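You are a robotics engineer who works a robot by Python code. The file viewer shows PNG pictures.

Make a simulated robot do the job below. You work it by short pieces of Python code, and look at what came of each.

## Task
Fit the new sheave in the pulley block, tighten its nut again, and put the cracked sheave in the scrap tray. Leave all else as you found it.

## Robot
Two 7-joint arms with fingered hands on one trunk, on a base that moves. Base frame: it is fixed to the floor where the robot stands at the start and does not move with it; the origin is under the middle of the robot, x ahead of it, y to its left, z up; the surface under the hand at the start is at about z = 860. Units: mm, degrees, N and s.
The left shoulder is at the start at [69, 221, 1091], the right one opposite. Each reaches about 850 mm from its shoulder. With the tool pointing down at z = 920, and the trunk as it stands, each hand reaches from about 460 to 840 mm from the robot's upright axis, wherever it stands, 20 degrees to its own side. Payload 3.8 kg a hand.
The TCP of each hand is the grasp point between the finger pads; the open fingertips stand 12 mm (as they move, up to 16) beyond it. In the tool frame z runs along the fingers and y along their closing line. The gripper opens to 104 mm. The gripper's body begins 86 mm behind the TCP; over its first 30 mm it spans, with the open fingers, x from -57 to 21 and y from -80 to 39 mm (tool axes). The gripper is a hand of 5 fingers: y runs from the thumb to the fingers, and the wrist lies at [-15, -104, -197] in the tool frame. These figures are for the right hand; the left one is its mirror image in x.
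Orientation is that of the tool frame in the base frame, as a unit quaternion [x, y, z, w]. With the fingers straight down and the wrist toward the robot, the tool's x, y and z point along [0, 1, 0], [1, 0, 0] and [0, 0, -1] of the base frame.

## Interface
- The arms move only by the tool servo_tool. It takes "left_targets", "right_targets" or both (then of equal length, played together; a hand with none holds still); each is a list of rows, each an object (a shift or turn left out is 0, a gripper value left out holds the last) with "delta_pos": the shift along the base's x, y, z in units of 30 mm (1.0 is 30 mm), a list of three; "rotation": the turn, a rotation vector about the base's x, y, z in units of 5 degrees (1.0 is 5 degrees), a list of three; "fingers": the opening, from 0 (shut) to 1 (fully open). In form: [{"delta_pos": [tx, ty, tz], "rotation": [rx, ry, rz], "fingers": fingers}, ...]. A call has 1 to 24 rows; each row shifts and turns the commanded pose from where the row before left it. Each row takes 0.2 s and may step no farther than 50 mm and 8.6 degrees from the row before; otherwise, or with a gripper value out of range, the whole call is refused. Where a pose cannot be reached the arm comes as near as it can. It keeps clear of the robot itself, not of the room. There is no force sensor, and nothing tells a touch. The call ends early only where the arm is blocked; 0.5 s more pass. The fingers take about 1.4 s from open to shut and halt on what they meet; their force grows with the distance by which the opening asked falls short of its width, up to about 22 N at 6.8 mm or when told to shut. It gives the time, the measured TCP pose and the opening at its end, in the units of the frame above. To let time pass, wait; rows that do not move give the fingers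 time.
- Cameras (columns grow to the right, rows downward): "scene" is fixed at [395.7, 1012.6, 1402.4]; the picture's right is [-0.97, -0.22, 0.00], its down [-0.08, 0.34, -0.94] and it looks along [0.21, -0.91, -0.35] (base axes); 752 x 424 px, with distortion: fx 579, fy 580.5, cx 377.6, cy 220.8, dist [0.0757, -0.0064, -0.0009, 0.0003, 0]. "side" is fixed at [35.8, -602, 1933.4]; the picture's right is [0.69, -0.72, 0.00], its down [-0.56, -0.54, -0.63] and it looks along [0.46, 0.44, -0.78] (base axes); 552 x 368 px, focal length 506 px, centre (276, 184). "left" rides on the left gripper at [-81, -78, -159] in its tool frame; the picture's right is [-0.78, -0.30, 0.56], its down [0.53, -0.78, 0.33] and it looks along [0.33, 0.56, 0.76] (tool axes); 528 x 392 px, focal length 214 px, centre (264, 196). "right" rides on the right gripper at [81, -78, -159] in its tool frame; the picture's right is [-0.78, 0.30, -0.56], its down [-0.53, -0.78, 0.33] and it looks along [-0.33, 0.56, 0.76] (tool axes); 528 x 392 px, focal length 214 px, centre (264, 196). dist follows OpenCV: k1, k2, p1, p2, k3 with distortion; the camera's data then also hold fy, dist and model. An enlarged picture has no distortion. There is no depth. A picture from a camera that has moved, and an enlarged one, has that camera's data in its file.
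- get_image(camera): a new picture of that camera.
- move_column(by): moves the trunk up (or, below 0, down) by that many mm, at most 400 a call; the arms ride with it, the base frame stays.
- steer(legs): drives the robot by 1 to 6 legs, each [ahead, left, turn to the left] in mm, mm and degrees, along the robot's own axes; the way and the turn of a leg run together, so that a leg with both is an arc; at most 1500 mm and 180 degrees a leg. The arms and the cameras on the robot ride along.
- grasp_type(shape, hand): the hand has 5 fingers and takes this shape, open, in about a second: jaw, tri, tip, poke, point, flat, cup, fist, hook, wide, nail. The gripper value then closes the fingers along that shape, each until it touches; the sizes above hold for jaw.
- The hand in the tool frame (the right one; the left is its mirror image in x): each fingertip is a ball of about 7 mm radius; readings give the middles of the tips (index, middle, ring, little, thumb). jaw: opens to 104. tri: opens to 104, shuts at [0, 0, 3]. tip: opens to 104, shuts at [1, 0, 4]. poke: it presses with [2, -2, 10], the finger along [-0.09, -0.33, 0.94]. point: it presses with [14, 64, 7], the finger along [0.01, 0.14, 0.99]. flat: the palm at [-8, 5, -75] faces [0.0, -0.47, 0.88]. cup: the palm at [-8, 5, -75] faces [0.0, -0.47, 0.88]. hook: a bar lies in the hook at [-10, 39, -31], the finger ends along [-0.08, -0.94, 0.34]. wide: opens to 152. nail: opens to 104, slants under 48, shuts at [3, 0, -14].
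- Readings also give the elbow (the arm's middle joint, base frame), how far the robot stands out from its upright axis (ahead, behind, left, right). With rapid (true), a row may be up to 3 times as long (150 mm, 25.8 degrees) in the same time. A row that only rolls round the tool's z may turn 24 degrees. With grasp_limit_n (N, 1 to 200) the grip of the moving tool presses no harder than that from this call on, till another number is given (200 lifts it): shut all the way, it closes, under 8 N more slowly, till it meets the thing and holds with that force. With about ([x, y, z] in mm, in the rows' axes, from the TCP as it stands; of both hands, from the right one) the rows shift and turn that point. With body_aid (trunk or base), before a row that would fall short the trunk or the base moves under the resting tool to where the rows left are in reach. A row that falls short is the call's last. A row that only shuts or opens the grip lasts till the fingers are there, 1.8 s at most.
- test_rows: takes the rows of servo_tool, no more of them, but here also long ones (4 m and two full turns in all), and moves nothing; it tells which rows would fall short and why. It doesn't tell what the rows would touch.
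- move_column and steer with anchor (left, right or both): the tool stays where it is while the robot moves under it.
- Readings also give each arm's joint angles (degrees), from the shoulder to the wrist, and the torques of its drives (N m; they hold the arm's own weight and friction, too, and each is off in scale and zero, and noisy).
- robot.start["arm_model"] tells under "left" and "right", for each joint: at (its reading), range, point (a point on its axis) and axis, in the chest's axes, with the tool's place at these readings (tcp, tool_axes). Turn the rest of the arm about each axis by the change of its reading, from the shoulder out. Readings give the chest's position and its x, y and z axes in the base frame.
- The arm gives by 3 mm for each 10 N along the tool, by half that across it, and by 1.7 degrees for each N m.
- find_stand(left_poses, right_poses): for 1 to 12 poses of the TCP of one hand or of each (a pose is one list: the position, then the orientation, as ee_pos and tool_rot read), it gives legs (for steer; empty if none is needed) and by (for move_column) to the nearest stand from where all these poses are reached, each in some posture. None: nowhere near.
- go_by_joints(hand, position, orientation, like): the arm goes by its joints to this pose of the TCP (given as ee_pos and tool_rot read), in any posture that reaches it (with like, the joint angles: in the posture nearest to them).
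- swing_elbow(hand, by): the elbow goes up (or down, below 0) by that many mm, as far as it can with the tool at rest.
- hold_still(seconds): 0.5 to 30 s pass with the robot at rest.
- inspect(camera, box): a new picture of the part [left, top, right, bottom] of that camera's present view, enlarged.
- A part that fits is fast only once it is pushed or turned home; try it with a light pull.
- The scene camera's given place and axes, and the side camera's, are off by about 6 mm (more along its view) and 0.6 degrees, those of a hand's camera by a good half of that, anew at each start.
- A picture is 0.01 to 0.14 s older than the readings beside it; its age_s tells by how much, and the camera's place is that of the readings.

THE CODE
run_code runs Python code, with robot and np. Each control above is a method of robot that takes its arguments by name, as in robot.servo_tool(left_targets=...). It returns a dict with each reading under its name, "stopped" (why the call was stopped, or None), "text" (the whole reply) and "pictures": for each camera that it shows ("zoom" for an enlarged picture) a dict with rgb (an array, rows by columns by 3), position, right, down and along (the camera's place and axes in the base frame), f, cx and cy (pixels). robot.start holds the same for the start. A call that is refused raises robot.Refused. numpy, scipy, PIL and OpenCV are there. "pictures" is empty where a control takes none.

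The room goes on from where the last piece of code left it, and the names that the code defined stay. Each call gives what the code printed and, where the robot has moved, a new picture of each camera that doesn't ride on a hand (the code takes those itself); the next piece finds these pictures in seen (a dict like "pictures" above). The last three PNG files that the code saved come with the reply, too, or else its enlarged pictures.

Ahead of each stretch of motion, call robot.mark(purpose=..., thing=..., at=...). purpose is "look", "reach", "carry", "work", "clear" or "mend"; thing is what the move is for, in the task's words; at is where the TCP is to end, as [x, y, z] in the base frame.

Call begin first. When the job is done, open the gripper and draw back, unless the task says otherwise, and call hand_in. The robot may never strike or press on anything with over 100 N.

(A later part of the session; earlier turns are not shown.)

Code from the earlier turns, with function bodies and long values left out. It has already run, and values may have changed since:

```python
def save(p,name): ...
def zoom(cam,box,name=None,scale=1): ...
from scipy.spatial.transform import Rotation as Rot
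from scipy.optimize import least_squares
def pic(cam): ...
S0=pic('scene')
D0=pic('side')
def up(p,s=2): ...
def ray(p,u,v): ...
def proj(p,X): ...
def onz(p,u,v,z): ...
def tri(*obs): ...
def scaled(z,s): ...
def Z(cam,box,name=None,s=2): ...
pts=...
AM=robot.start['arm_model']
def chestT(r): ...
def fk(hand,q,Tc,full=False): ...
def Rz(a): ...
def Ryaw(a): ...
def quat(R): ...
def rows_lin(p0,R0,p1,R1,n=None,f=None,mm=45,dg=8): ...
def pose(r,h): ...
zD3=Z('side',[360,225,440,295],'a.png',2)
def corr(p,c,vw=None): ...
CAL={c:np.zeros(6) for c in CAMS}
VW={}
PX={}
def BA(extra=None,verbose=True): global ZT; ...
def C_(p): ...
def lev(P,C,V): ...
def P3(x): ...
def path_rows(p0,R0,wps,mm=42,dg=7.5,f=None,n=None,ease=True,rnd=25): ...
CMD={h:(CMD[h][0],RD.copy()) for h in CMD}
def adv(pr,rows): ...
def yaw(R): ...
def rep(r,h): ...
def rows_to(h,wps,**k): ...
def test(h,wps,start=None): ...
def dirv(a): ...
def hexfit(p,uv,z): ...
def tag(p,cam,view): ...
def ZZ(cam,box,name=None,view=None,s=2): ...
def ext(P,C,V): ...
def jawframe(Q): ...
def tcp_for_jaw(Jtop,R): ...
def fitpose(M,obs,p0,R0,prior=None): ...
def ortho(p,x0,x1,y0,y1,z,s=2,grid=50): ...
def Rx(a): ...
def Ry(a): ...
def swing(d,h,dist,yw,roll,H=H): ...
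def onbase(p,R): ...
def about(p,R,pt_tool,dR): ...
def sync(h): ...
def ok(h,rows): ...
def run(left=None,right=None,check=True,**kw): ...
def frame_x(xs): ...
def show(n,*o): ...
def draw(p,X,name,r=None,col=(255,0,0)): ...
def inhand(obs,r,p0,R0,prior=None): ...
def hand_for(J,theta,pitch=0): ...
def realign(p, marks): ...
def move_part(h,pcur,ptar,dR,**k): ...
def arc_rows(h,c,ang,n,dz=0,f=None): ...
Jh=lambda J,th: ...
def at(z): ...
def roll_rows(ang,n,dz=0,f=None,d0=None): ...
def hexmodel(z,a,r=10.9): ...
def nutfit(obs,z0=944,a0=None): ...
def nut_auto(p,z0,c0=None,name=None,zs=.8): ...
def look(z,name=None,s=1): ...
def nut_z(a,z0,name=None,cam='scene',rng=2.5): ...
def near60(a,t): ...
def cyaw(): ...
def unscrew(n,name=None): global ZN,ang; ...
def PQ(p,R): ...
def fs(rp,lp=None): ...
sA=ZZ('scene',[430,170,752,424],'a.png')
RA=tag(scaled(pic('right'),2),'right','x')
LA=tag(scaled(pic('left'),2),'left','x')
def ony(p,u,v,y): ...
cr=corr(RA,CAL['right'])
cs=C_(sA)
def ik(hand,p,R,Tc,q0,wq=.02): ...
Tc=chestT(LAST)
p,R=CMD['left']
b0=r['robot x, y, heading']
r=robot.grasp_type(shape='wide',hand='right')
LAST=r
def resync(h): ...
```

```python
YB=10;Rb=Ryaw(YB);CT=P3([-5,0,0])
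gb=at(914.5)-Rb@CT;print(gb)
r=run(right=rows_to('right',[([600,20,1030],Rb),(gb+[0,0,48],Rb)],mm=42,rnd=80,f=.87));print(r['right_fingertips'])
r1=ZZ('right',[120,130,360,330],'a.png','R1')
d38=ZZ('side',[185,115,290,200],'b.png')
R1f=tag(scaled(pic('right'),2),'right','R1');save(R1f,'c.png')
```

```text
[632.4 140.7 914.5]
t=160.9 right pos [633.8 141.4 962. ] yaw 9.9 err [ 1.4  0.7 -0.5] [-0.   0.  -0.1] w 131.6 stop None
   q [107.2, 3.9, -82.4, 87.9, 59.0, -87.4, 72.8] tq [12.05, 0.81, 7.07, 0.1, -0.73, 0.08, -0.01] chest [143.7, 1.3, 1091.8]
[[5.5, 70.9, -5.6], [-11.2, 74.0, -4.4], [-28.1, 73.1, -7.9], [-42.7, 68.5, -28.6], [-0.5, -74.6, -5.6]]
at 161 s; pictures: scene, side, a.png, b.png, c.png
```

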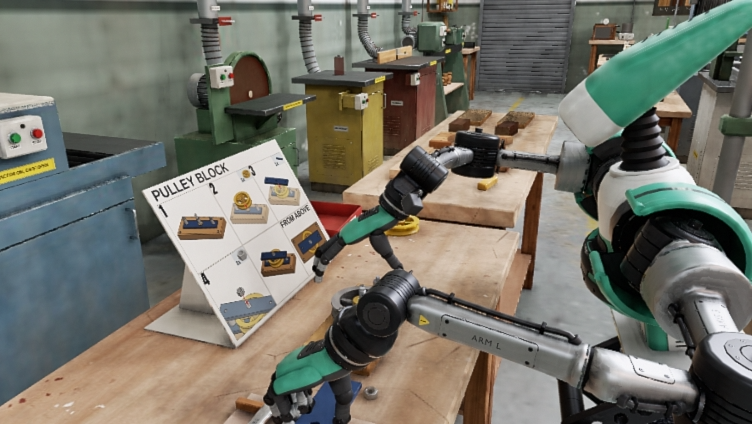

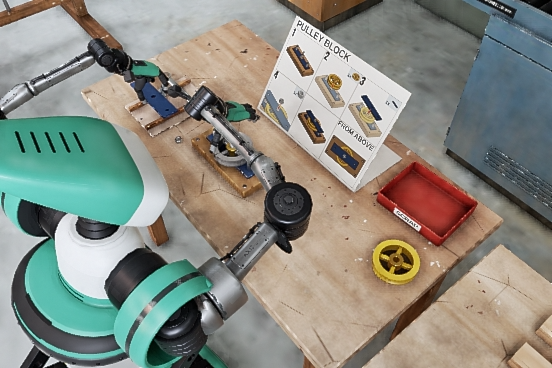

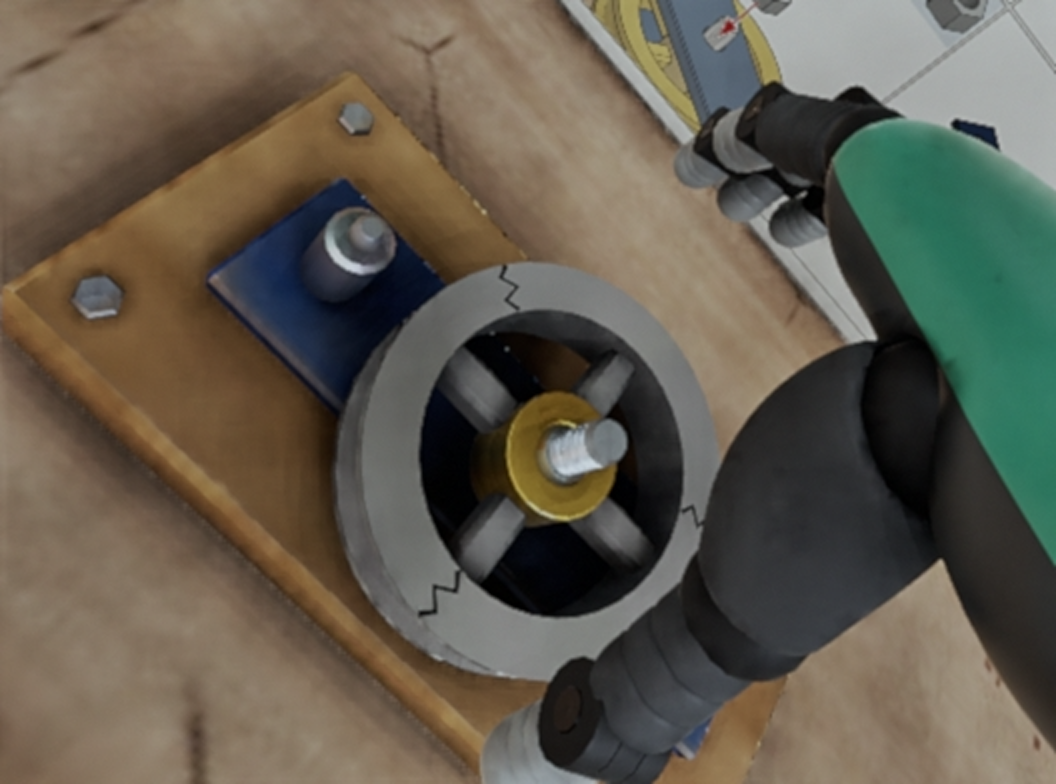

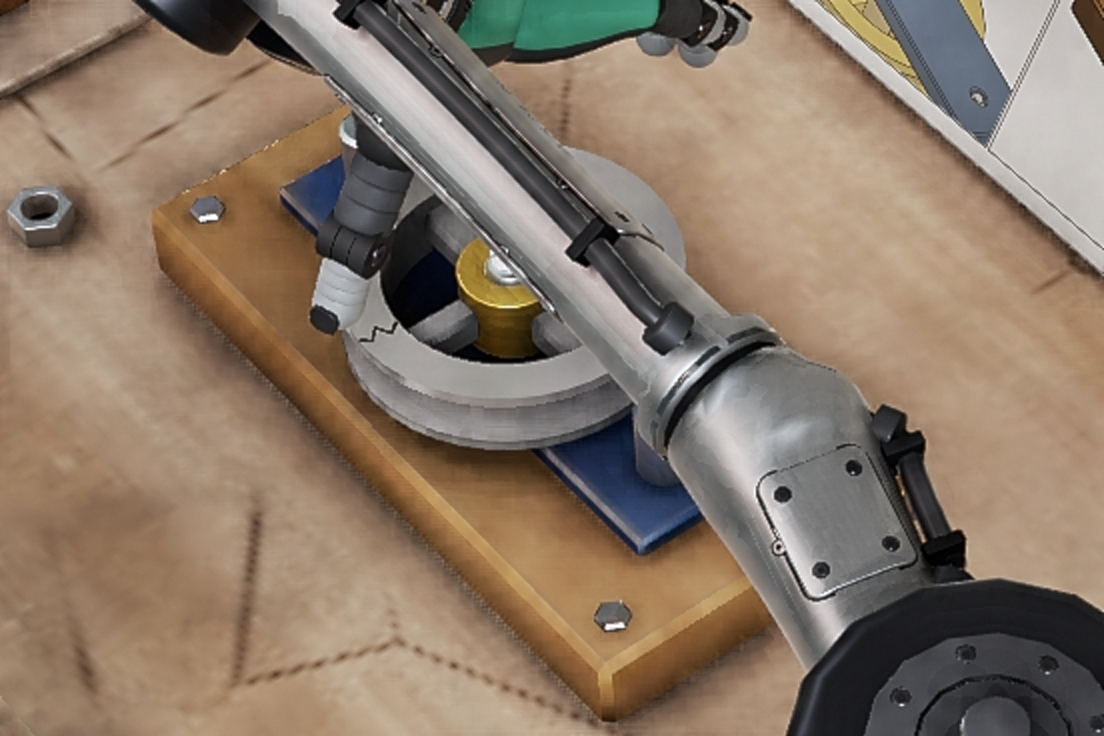

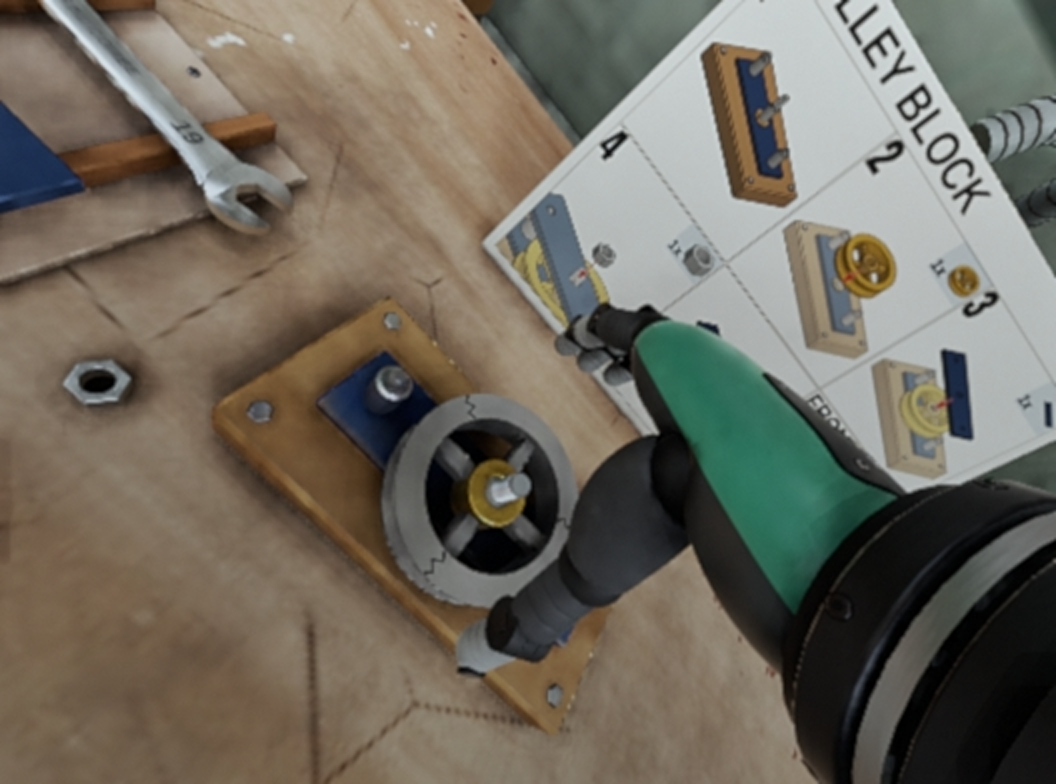

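```python
for k,uv in {'stud':(611,440),'pinL':(370,229),'bLn':(98,296),'bLf':(356,117),'crack':(421,615),'t_Y2':(429,50)}.items():pts[k].append((r1,*uv))
c=corr(r1,CAL['right']);print('before',onz(c,611,440,946.6),onz(c,370,229,933),onz(c,98,296,891.3))
BA(ext,verbose=False);print(VW['R1'],VW['R0'])
c=C_(r1)
for k in('stud','pinL','bLn','bLf','crack','t_Y2'):print(k,PX[k],proj(c,PX[k])[0]-pts[k][-1][1:])
def circ(p,uv,z):
    Q=np.array([onz(p,u,v,z) for u,v in uv])[:,:2];A=np.c_[2*Q,np.ones(len(Q))];s=np.linalg.lstsq(A,(Q**2).sum(1),rcond=None)[0]
    r=np.sqrt(s[2]+s[0]**2+s[1]**2);return s[:2],r.round(1),(np.linalg.norm(Q-s[:2],axis=1)-r).round(1)
print('inner rim',circ(c,[(421,455),(560,617),(683,470),(540,309),(460,345),(460,572)],923.7))
print('new',circ(C_(zD3),[(266,325),(480,154),(761,400),(560,582),(330,205),(660,208)],883.6),circ(C_(zD3),[(476,358),(514,328),(553,366),(515,394)],883.6),circ(C_(zD3),[(439,360),(515,297),(588,365),(515,428)],883.6))
```

```text
before [634.3 135.  946.6] [642.8 213.1 933. ] [602.5 250.1 891.3]
{'scene': [-1.08, -2.56, -2.24, 0.07, -0.38, -0.04], 'side': [-0.77, -0.33, 6.11, -0.45, -0.07, 0.04], 'left': [-0.17, -0.66, 2.04, -0.19, -0.24, 0.04], 'right': [-2.27, 0.02, -4.44, -0.05, -0.19, 0.16]} table 859.7438607999486
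stud [633.3 135.8 946.7] sd [0.2 0.2 0.7]
[-0.1  0.1  0.  -0.  -0.  -0. ] [ 0.  -0.1 -0.1  0.   0.   0. ]
stud [633.3 135.8 946.7] [-0.5 -0.4]
pinL [642.6 213.3 933. ] [ 2.  -1.5]
bLn [601.4 250.3 891.7] [-0.6  0.7]
bLf [691.  239.8 891.8] [0.7 0.2]
crack [579.7 146.8 923.8] [-0.9  0. ]
t_Y2 [756.  243.2 859.9] [-0.9  2.7]
inner rim (array([633., 136.]), np.float64(40.7), array([-0.6, -0.1, -0.1,  0.2,  0.1,  0.5]))
new (array([ 673.7, -382.5]), np.float64(55.2), array([ 0.4, -0.4, -0.6,  0.1, -0.4,  1. ])) (array([ 673.6, -382.5]), np.float64(8.6), array([-0.,  0., -0.,  0.])) (array([ 673.3, -382.4]), np.float64(16.9), array([-0.2,  0.2, -0.2,  0.2]))
at 161 s; pictures: none, as the robot has not moved
```

```python
pm,Rm=pose(LAST,'right');pc,Rc=CMD['right']
r=run(right=rows_to('right',[(pc+(gb-pm)*[.7,.7,1],Rc)],n=4));print(r['right_fingertips'])
r2=ZZ('right',[150,130,350,330],'a.png','R2')
r=run(right=[{'fingers':0}],grasp_limit_n=20);print(r['right_fingertips'])
SHG=(pose(r,'right'),CMD['right'])
r3=ZZ('right',[150,130,350,330],'b.png','R3')
d39=ZZ('side',[185,115,290,200],'c.png')
```

```text
t=162.1 right pos [631.8 139.9 914.8] yaw 9.9 err [ 0.3 -0.4 -0.2] [-0.   0.  -0.1] w 131.6 stop None
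   q [102.2, 4.8, -86.5, 89.7, 54.5, -83.8, 75.7] tq [12.08, 0.34, 7.08, 0.51, -0.68, 0.09, -0.09] chest [141.7, 0.7, 1097.8]
[[5.5, 70.9, -5.6], [-11.2, 74.0, -4.4], [-28.1, 73.1, -7.9], [-42.7, 68.5, -28.6], [-0.5, -74.6, -5.6]]
t=164.1 right pos [631.6 141.2 915.4] yaw 10.0 err [0.1 0.9 0.4] [ 0.1  0.1 -0. ] w 99.5 stop None
   q [102.3, 4.8, -86.4, 89.7, 54.7, -83.9, 75.5] tq [11.34, 0.2, 6.05, -0.28, -0.74, 0.21, -0.05] chest [139.5, 0.1, 1097.9]
[[5.6, 60.1, 2.5], [-12.6, 58.7, 3.7], [-28.2, 54.4, 0.3], [-43.5, 52.6, -17.2], [1.2, -59.1, 0.9]]
at 164 s; pictures: scene, side, a.png, b.png, c.png
```

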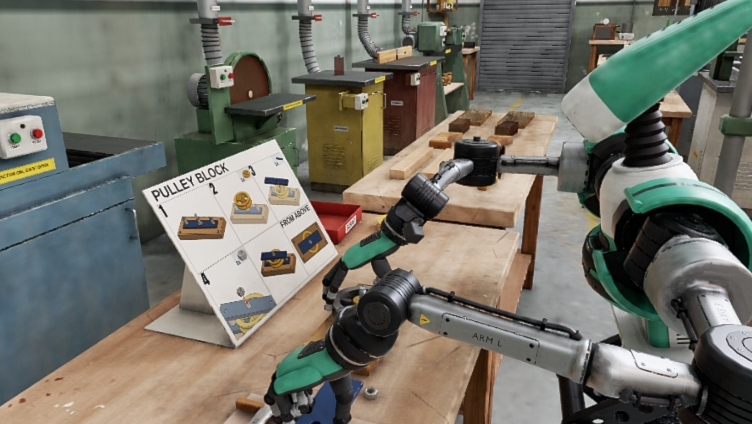

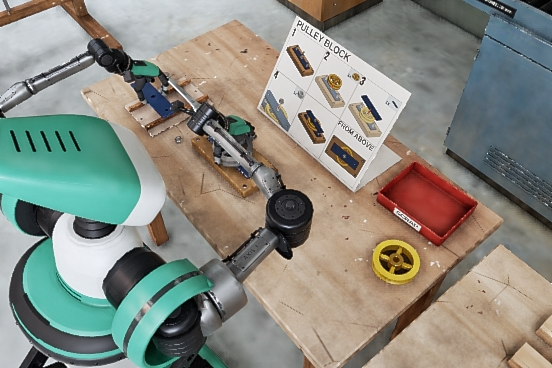

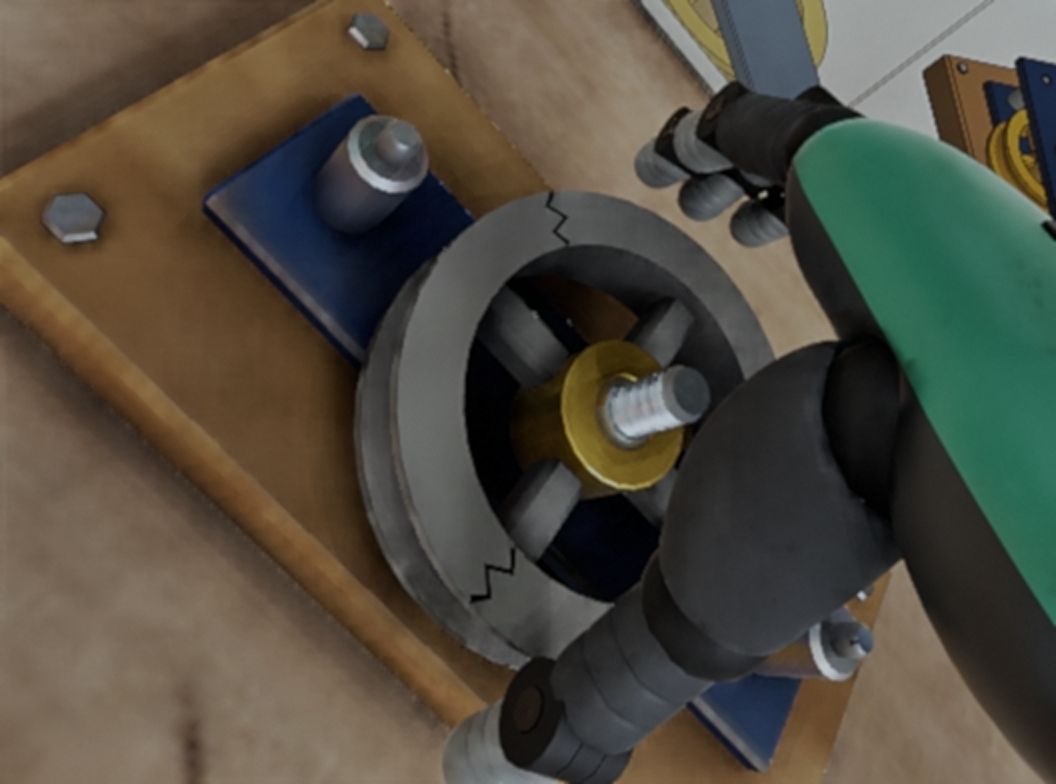

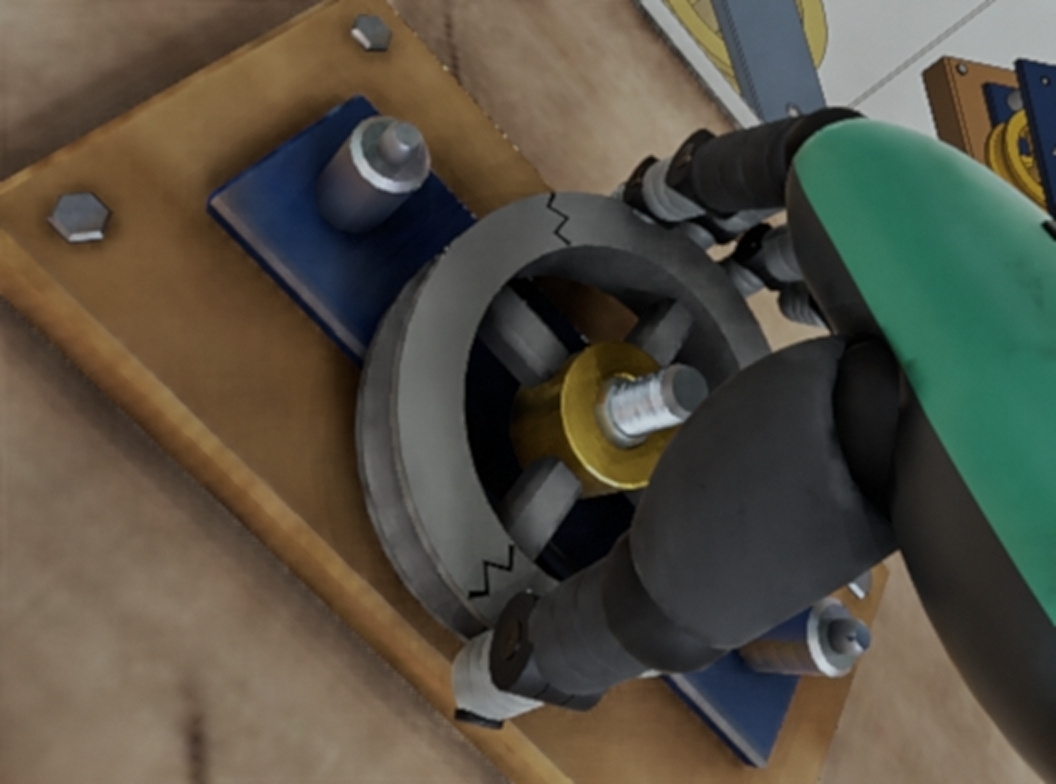

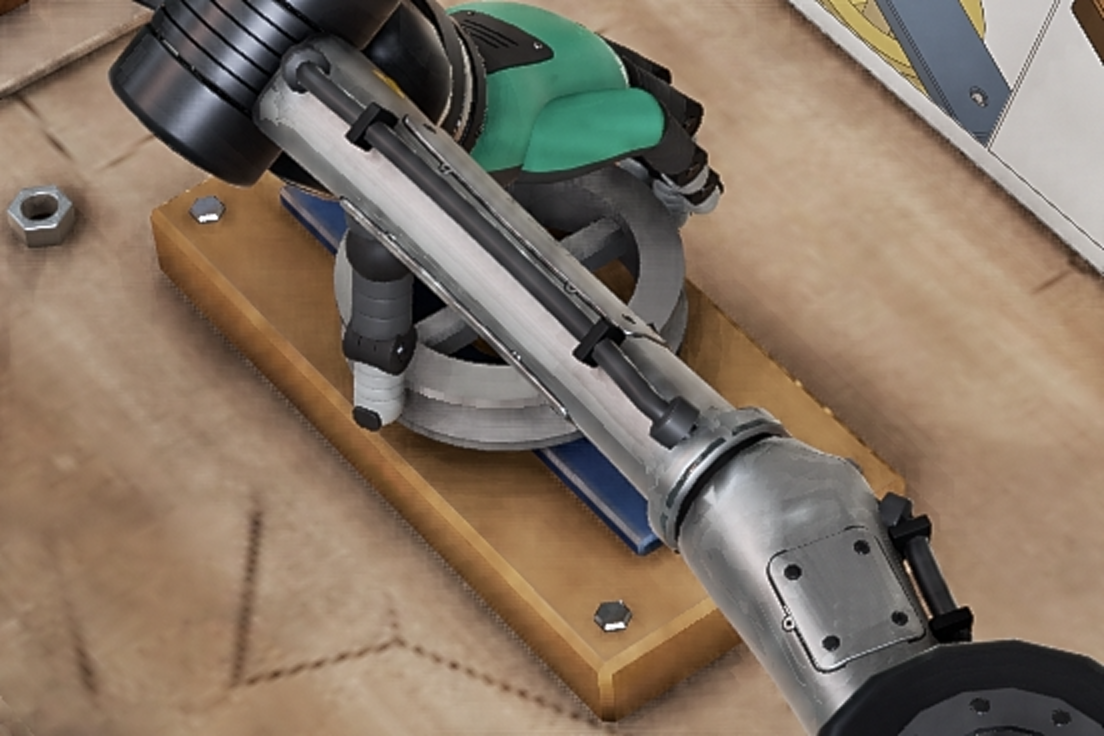

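```python
robot.mark(purpose='carry',thing='cracked sheave',at=[866,-336,880])
p,R=CMD['right']
r=run(right=rows_to('right',[(p+[0,0,16],R)],n=4));print(r['right_fingertips'])
r4=ZZ('right',[150,130,350,330],'a.png','R4')
```

```text
t=165.4 right pos [631.1 141.3 929.5] yaw 9.9 err [-0.4  1.  -1.5] [-0.   0.2 -0.1] w 99.6 stop None
   q [103.2, 4.6, -85.1, 89.4, 55.6, -85.1, 74.8] tq [14.39, 0.5, 8.52, -0.69, -1.77, 0.38, 0.02] chest [140.0, 0.3, 1097.8]
[[6.8, 60.2, 2.5], [-11.1, 59.5, 4.6], [-28.2, 54.4, 0.3], [-43.5, 52.6, -17.2], [0.1, -60.1, 1.4]]
at 165 s; pictures: scene, side, a.png
```

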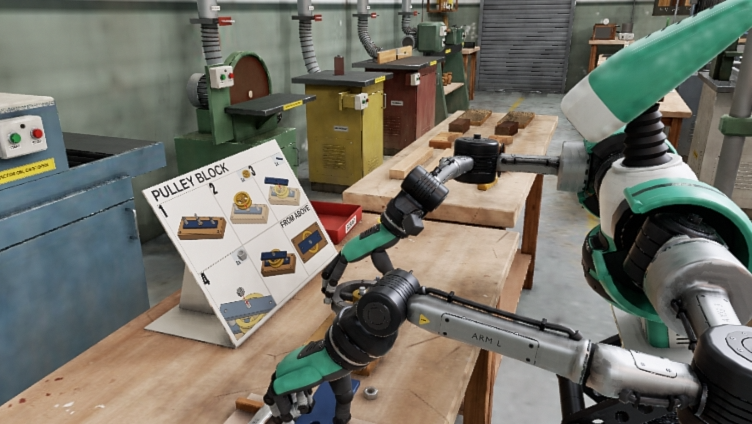

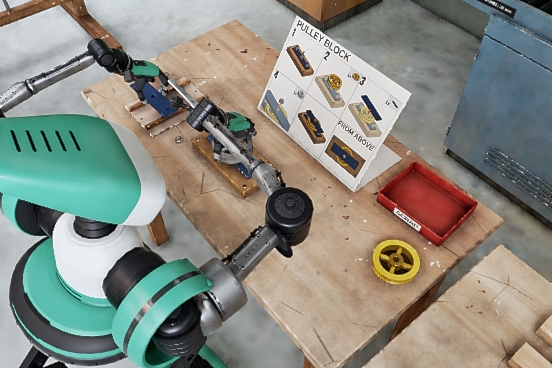

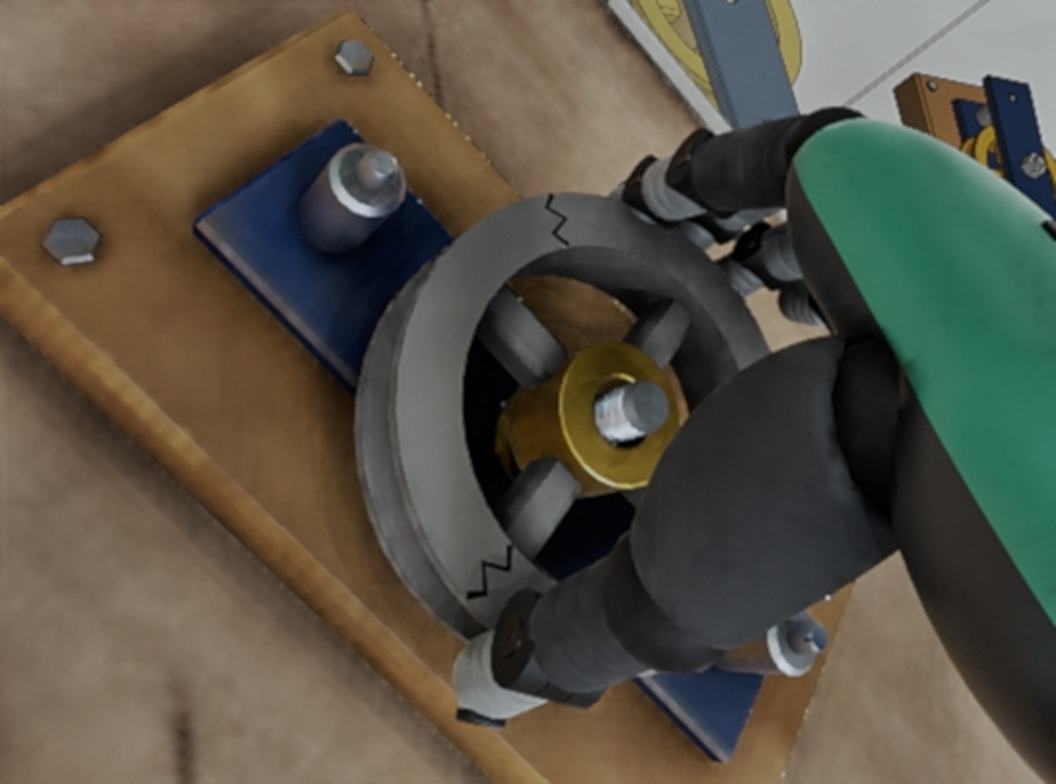

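```python
cS=corr(S0,CAL['scene']);cD=corr(D0,CAL['side'])
ct,e=tri((cS,275.5,139),(cD,403,105));cb,e2=tri((cS,338,252),(cD,354,192));print(ct,e,cb,e2)
def dseg(q,a,b):
    t=np.clip((q-a)@(b-a)/((b-a)@(b-a)),0,1);return np.linalg.norm(q-a-t*(b-a))
YT=-32;Rt=Ryaw(YT);TC=P3([866,-348,0])
gt=TC+[0,0,880]-Rt@CT
wps=[(CMD['right'][0]+[0,0,50],Rb),([660,-60,990],Ryaw(0)),([720,-335,975],Ryaw(-22)),(gt+[0,0,62],Rt),(gt+[0,0,16],Rt)]
rows=path_rows(*CMD['right'],wps[:1],n=4,ease=False)+path_rows(*wps[0],wps[1:],mm=40,rnd=55)
m=1e9
for i in range(len(rows)+1):
    p,R=adv(CMD['right'],rows[:i])
    d=[dseg(p+R@P3(x),cb,ct) for x in([81,-78,-159],[-5,0,3],[6,70,-10],[20,40,-90])]
    if min(d)<130:print(i,p,np.round(d))
print(len(rows),ok('right',rows));test('right',wps+[(gt,Rt)])
```

```text
[ 908.9 -191.1 1115. ] [15.2, 15.2] [ 775.  -178.4  868.3] [1.0, 1.0]
11 [ 671.8 -114.3  987. ] [327. 159. 114. 177.]
12 [ 680.2 -152.7  984.9] [300. 140.  86. 152.]
13 [ 688.6 -191.1  982.8] [275. 131.  75. 136.]
14 [ 697.  -229.6  980.8] [254. 133.  87. 131.]
15 [ 705.4 -268.   978.7] [236. 146. 115. 139.]
19 [ 819.8 -340.9  952.8] [112. 163. 191. 155.]
20 [ 856.3 -343.   938.8] [ 75. 168. 209. 163.]
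21 [ 868.6 -343.8  911.8] [ 57. 177. 222. 171.]
22 [ 868.6 -343.8  896. ] [ 54. 180. 226. 174.]
22 True
every row is in reach
right fingertips at the last pose, as now bent (base frame): [[924.0, -369.0, 878.0], [913.0, -384.0, 876.0], [901.0, -396.0, 880.0], [891.0, -408.0, 897.0], [818.0, -312.0, 878.0]]
at 165 s; pictures: scene, side
```

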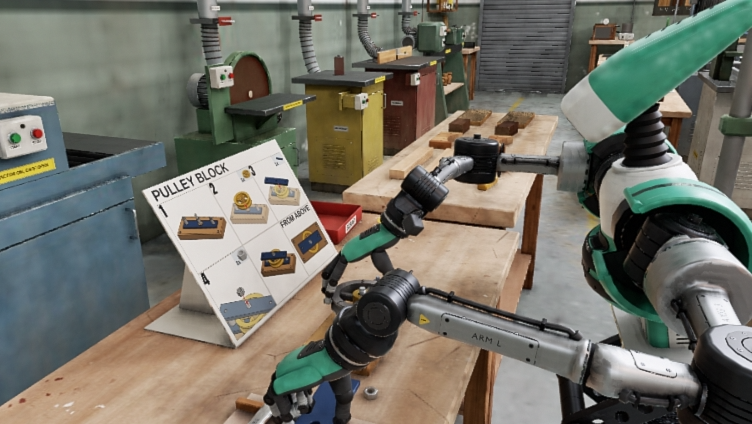

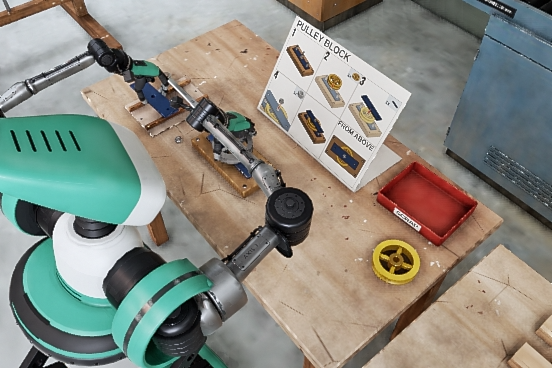

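```python
ct,e=tri((cS,275.5,139),(cD,412,94));print(ct,e)
TC=P3([865,-350,0]);gt=TC+[0,0,878]-Rt@CT
print(dseg(gt+Rt@P3([81,-78,-159]),cb,ct))
wps=[(CMD['right'][0]+[0,0,50],Rb),([650,-60,990],Ryaw(0)),([705,-345,975],Ryaw(-22)),(gt+[0,0,70],Rt),(gt+[0,0,46],Rt)]
rows=path_rows(*CMD['right'],wps[:1],n=4,ease=False)+path_rows(*wps[0],wps[1:],mm=40,rnd=55)
r=run(right=rows);print(r['right_fingertips'])
r5=tag(scaled(pic('right'),2),'right','R5');save(r5,'a.png')
d40=ZZ('side',[350,140,490,255],'b.png')
s40=ZZ('scene',[270,140,400,255],'c.png')
```

```text
[ 922.5 -196.9 1124.9] [0.5, 0.5]
51.79118685329685
t=171.2 right pos [ 867.2 -344.5  923.7] yaw -32.1 err [-0.4  1.3 -0.3] [-0.4 -0.1 -0.1] w 99.3 stop None
   q [100.4, 30.1, -79.0, 43.0, 54.8, -70.0, 47.6] tq [17.92, -0.18, 5.29, 1.54, -0.65, 0.6, -0.07] chest [140.2, 0.5, 1100.1]
[[6.4, 58.1, 2.3], [-11.1, 59.5, 4.6], [-28.5, 54.8, 0.7], [-43.5, 52.6, -17.2], [0.1, -60.1, 1.4]]
at 171 s; pictures: scene, side, a.png, b.png, c.png
```

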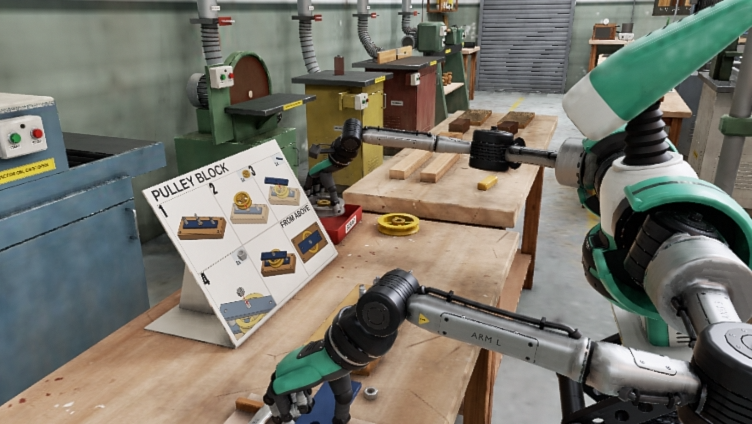

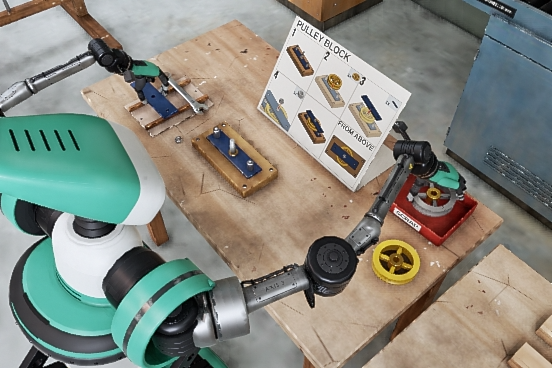

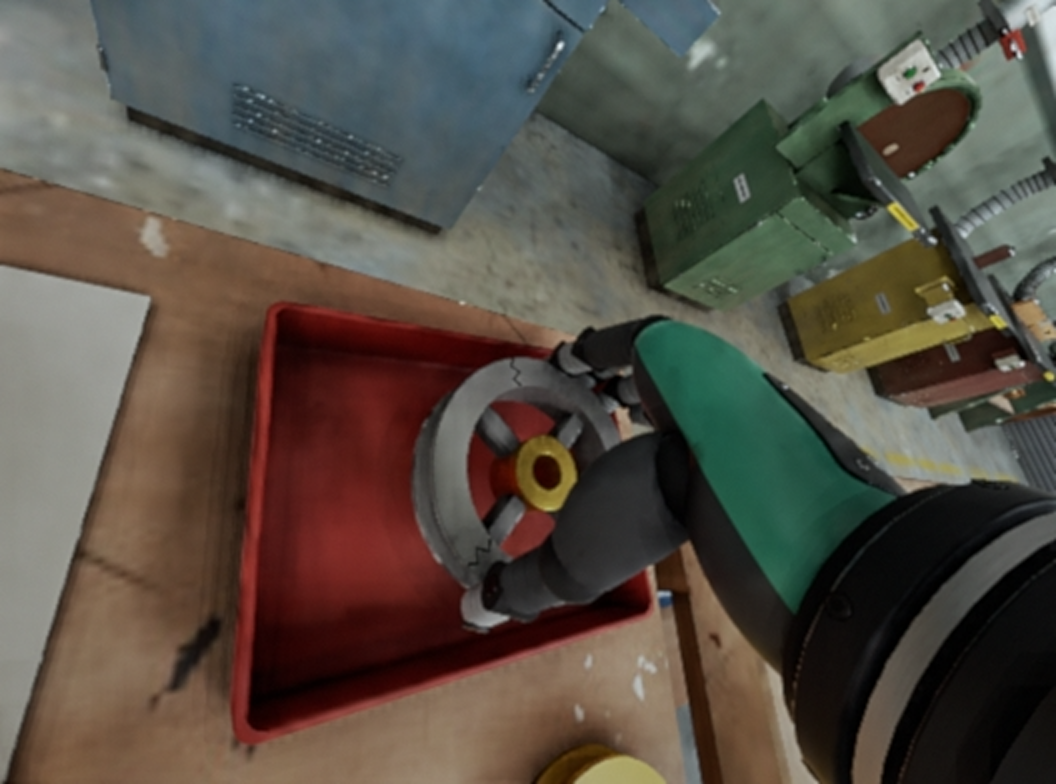

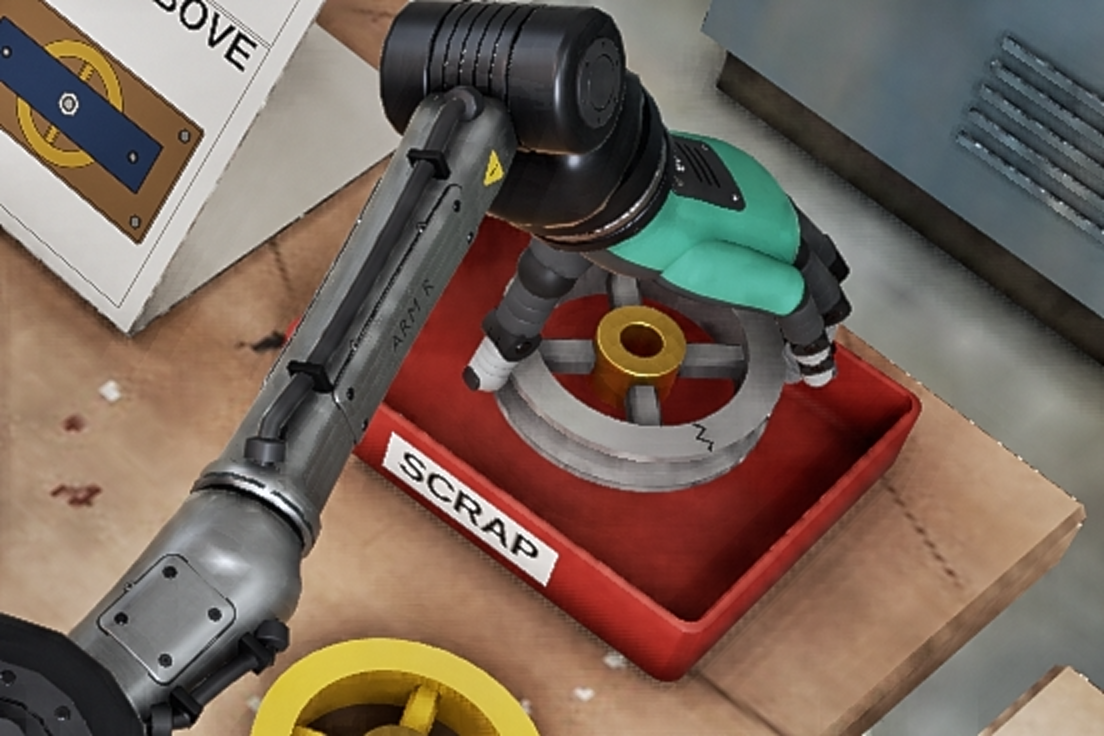

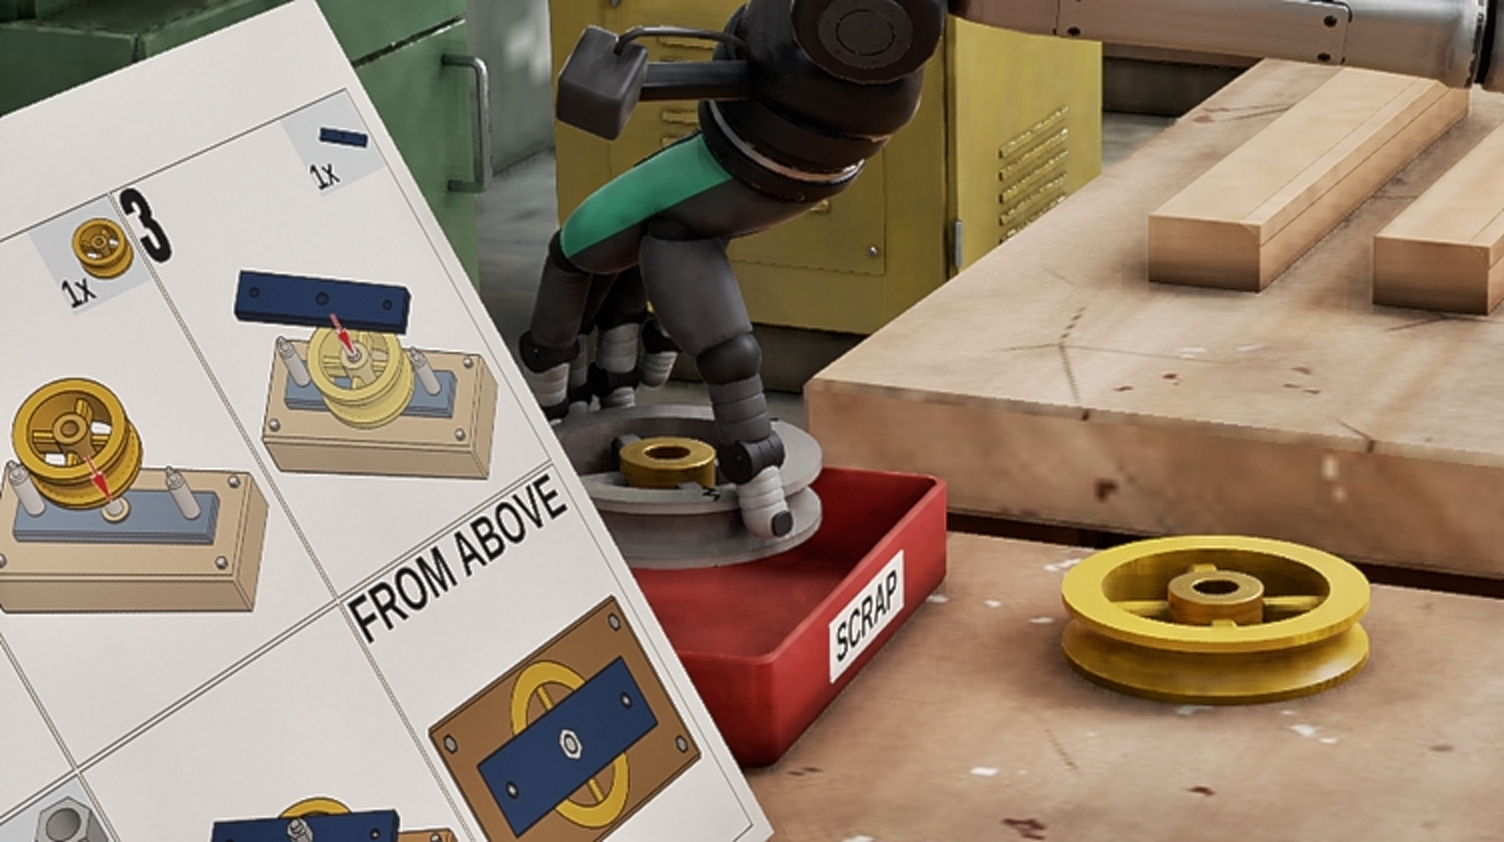

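```python
p,R=CMD['right']
r=run(right=rows_to('right',[(p+[-3,0,-15],R),(p+[-3,0,-45.7],R)],n=5));print(r['right_fingertips'])
r6=ZZ('right',[100,130,350,380],'a.png','x')
r=run(right=[{'fingers':.79}]);print(r['right_fingertips'])
r7=ZZ('right',[100,130,350,380],'b.png','x')
d41=ZZ('side',[350,140,490,255],'c.png')
```

```text
t=172.5 right pos [ 864.1 -344.4  881.4] yaw -32.1 err [-0.5  1.4  3.1] [-0.3  0.2 -0.1] w 99.8 stop None
   q [97.4, 31.4, -81.7, 45.0, 55.2, -66.5, 50.8] tq [14.18, -0.12, 4.24, 0.76, -0.32, 0.09, -0.16] chest [139.8, 1.3, 1099.8]
[[5.4, 57.3, 1.7], [-11.6, 57.5, 3.8], [-26.8, 55.2, 1.2], [-43.5, 52.6, -17.2], [-1.2, -60.7, 0.3]]
t=174.1 right pos [ 864.8 -344.5  878.4] yaw -32.1 err [0.2 1.3 0.1] [-0.  -0.2 -0.1] w 119.6 stop None
   q [97.0, 32.0, -81.7, 45.9, 54.9, -66.1, 51.5] tq [15.57, 0.68, 4.38, 1.03, -0.52, 0.33, -0.07] chest [140.0, 1.1, 1099.7]
[[6.6, 67.3, -1.8], [-11.2, 68.2, -0.9], [-27.8, 67.5, -4.1], [-42.3, 59.9, -21.3], [-0.3, -68.4, -3.0]]
at 174 s; pictures: scene, side, a.png, b.png, c.png
```

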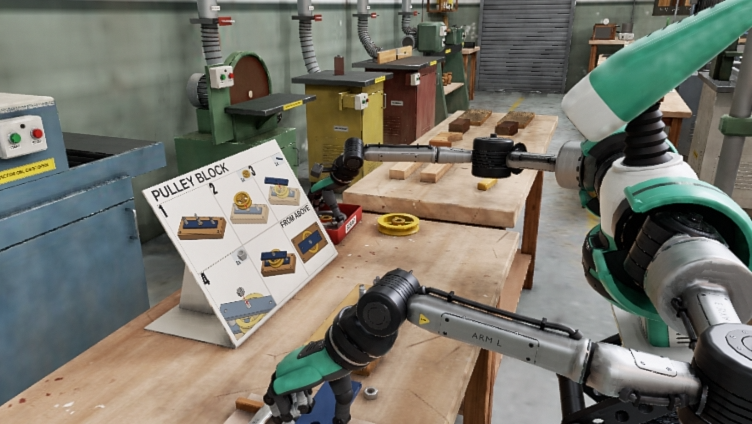

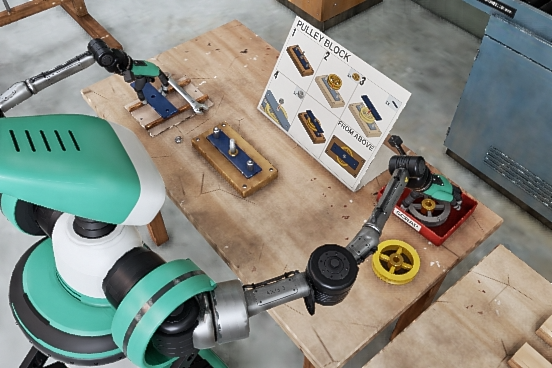

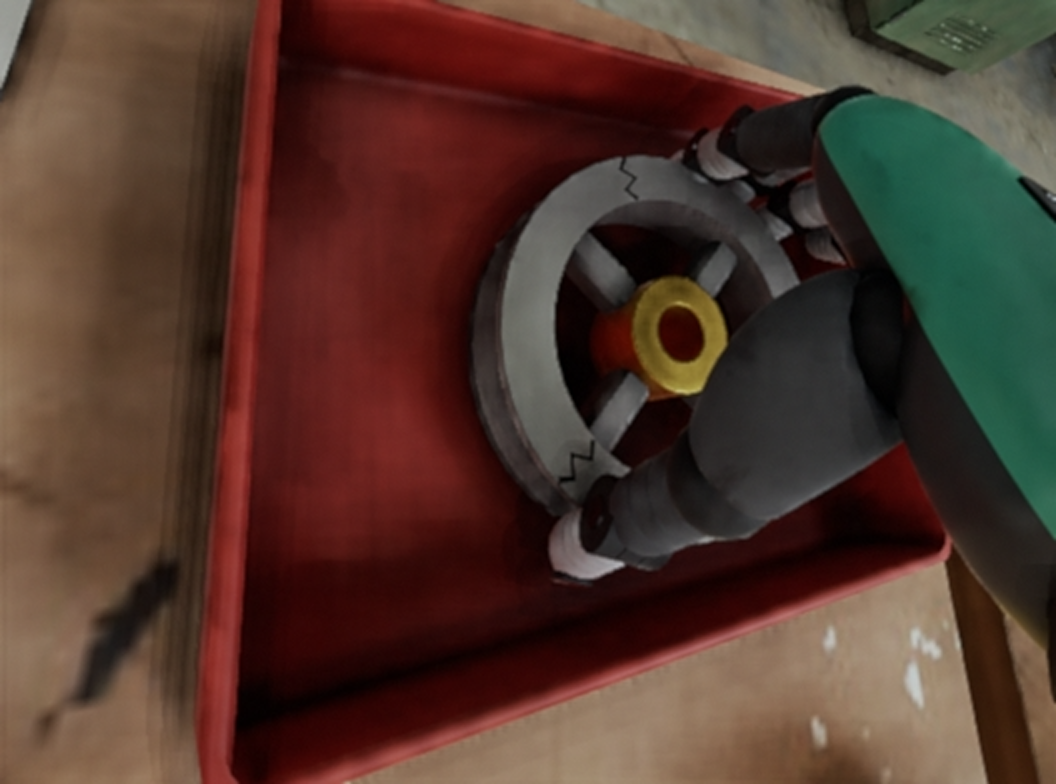

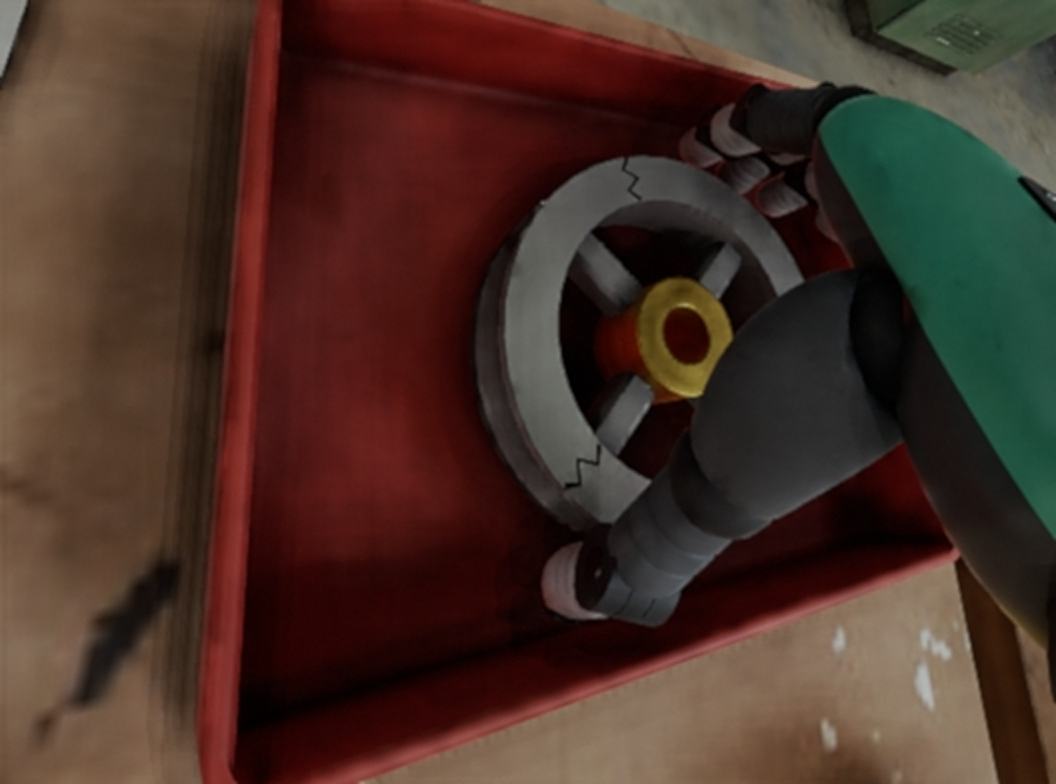

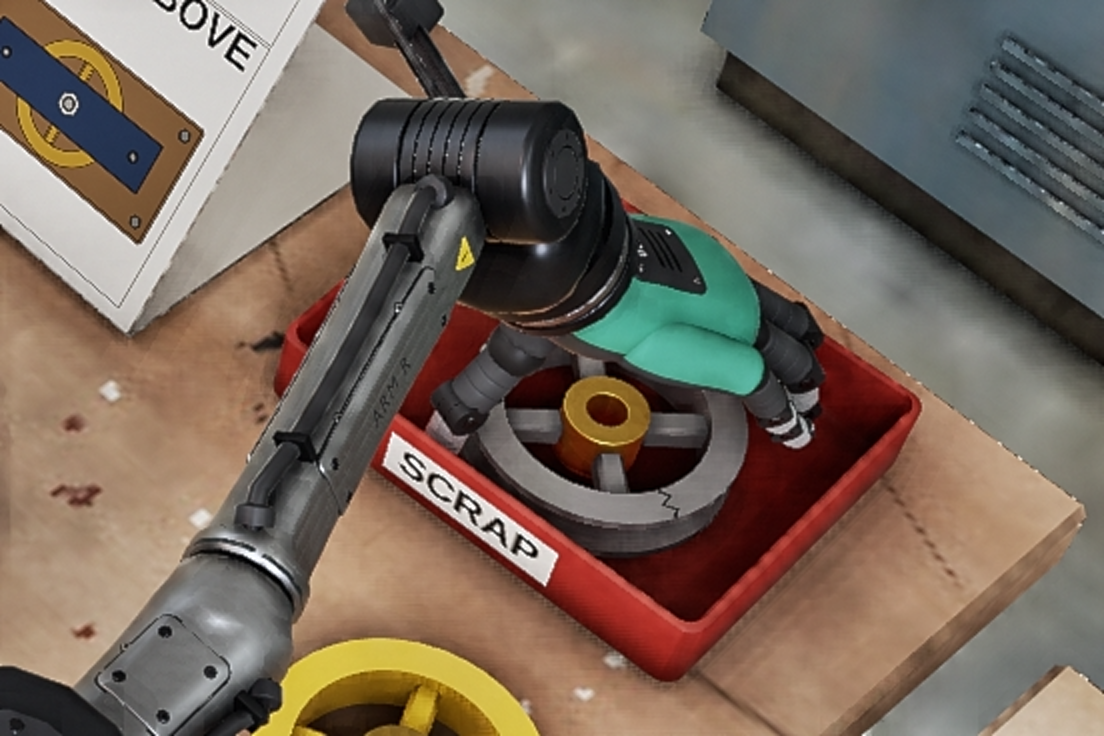

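```python
robot.mark(purpose='clear',thing='cracked sheave',at=[864,-345,935])
p,R=CMD['right']
NS=P3([673.6,-382.5,0]);Rn=Ryaw(-12);gn=NS+[0,0,875]-Rn@CT
r=run(right=rows_to('right',[(p+[0,0,50],R)],n=3,ease=False),quiet=True)
robot.mark(purpose='reach',thing='new sheave',at=[float(v) for v in gn])
r=run(right=rows_to('right',[(p+[-25,-8,68],R),(gn+[20,0,70],Rn),(gn+[0,0,38],Rn)],mm=42,rnd=30,f=.87));print(r['right_fingertips'])
r8=ZZ('right',[150,130,350,330],'a.png','R8')
d42=ZZ('side',[185,115,290,200],'b.png')
d43=ZZ('side',[350,140,490,255],'c.png')
```

```text
t=177.8 right pos [ 675.6 -376.6  913.5] yaw -12.3 err [1.  1.  0.5] [-0.   0.  -0.3] w 131.2 stop None
   q [92.4, 77.8, -76.3, 106.8, 64.0, -67.1, 45.1] tq [8.23, 1.73, 7.11, 0.62, -0.38, 0.32, -0.04] chest [139.8, 1.0, 1100.0]
[[6.3, 72.7, -6.0], [-11.2, 73.8, -5.6], [-27.9, 73.1, -8.3], [-42.8, 69.0, -27.6], [0.2, -73.2, -7.3]]
at 178 s; pictures: scene, side, a.png, b.png, c.png
```

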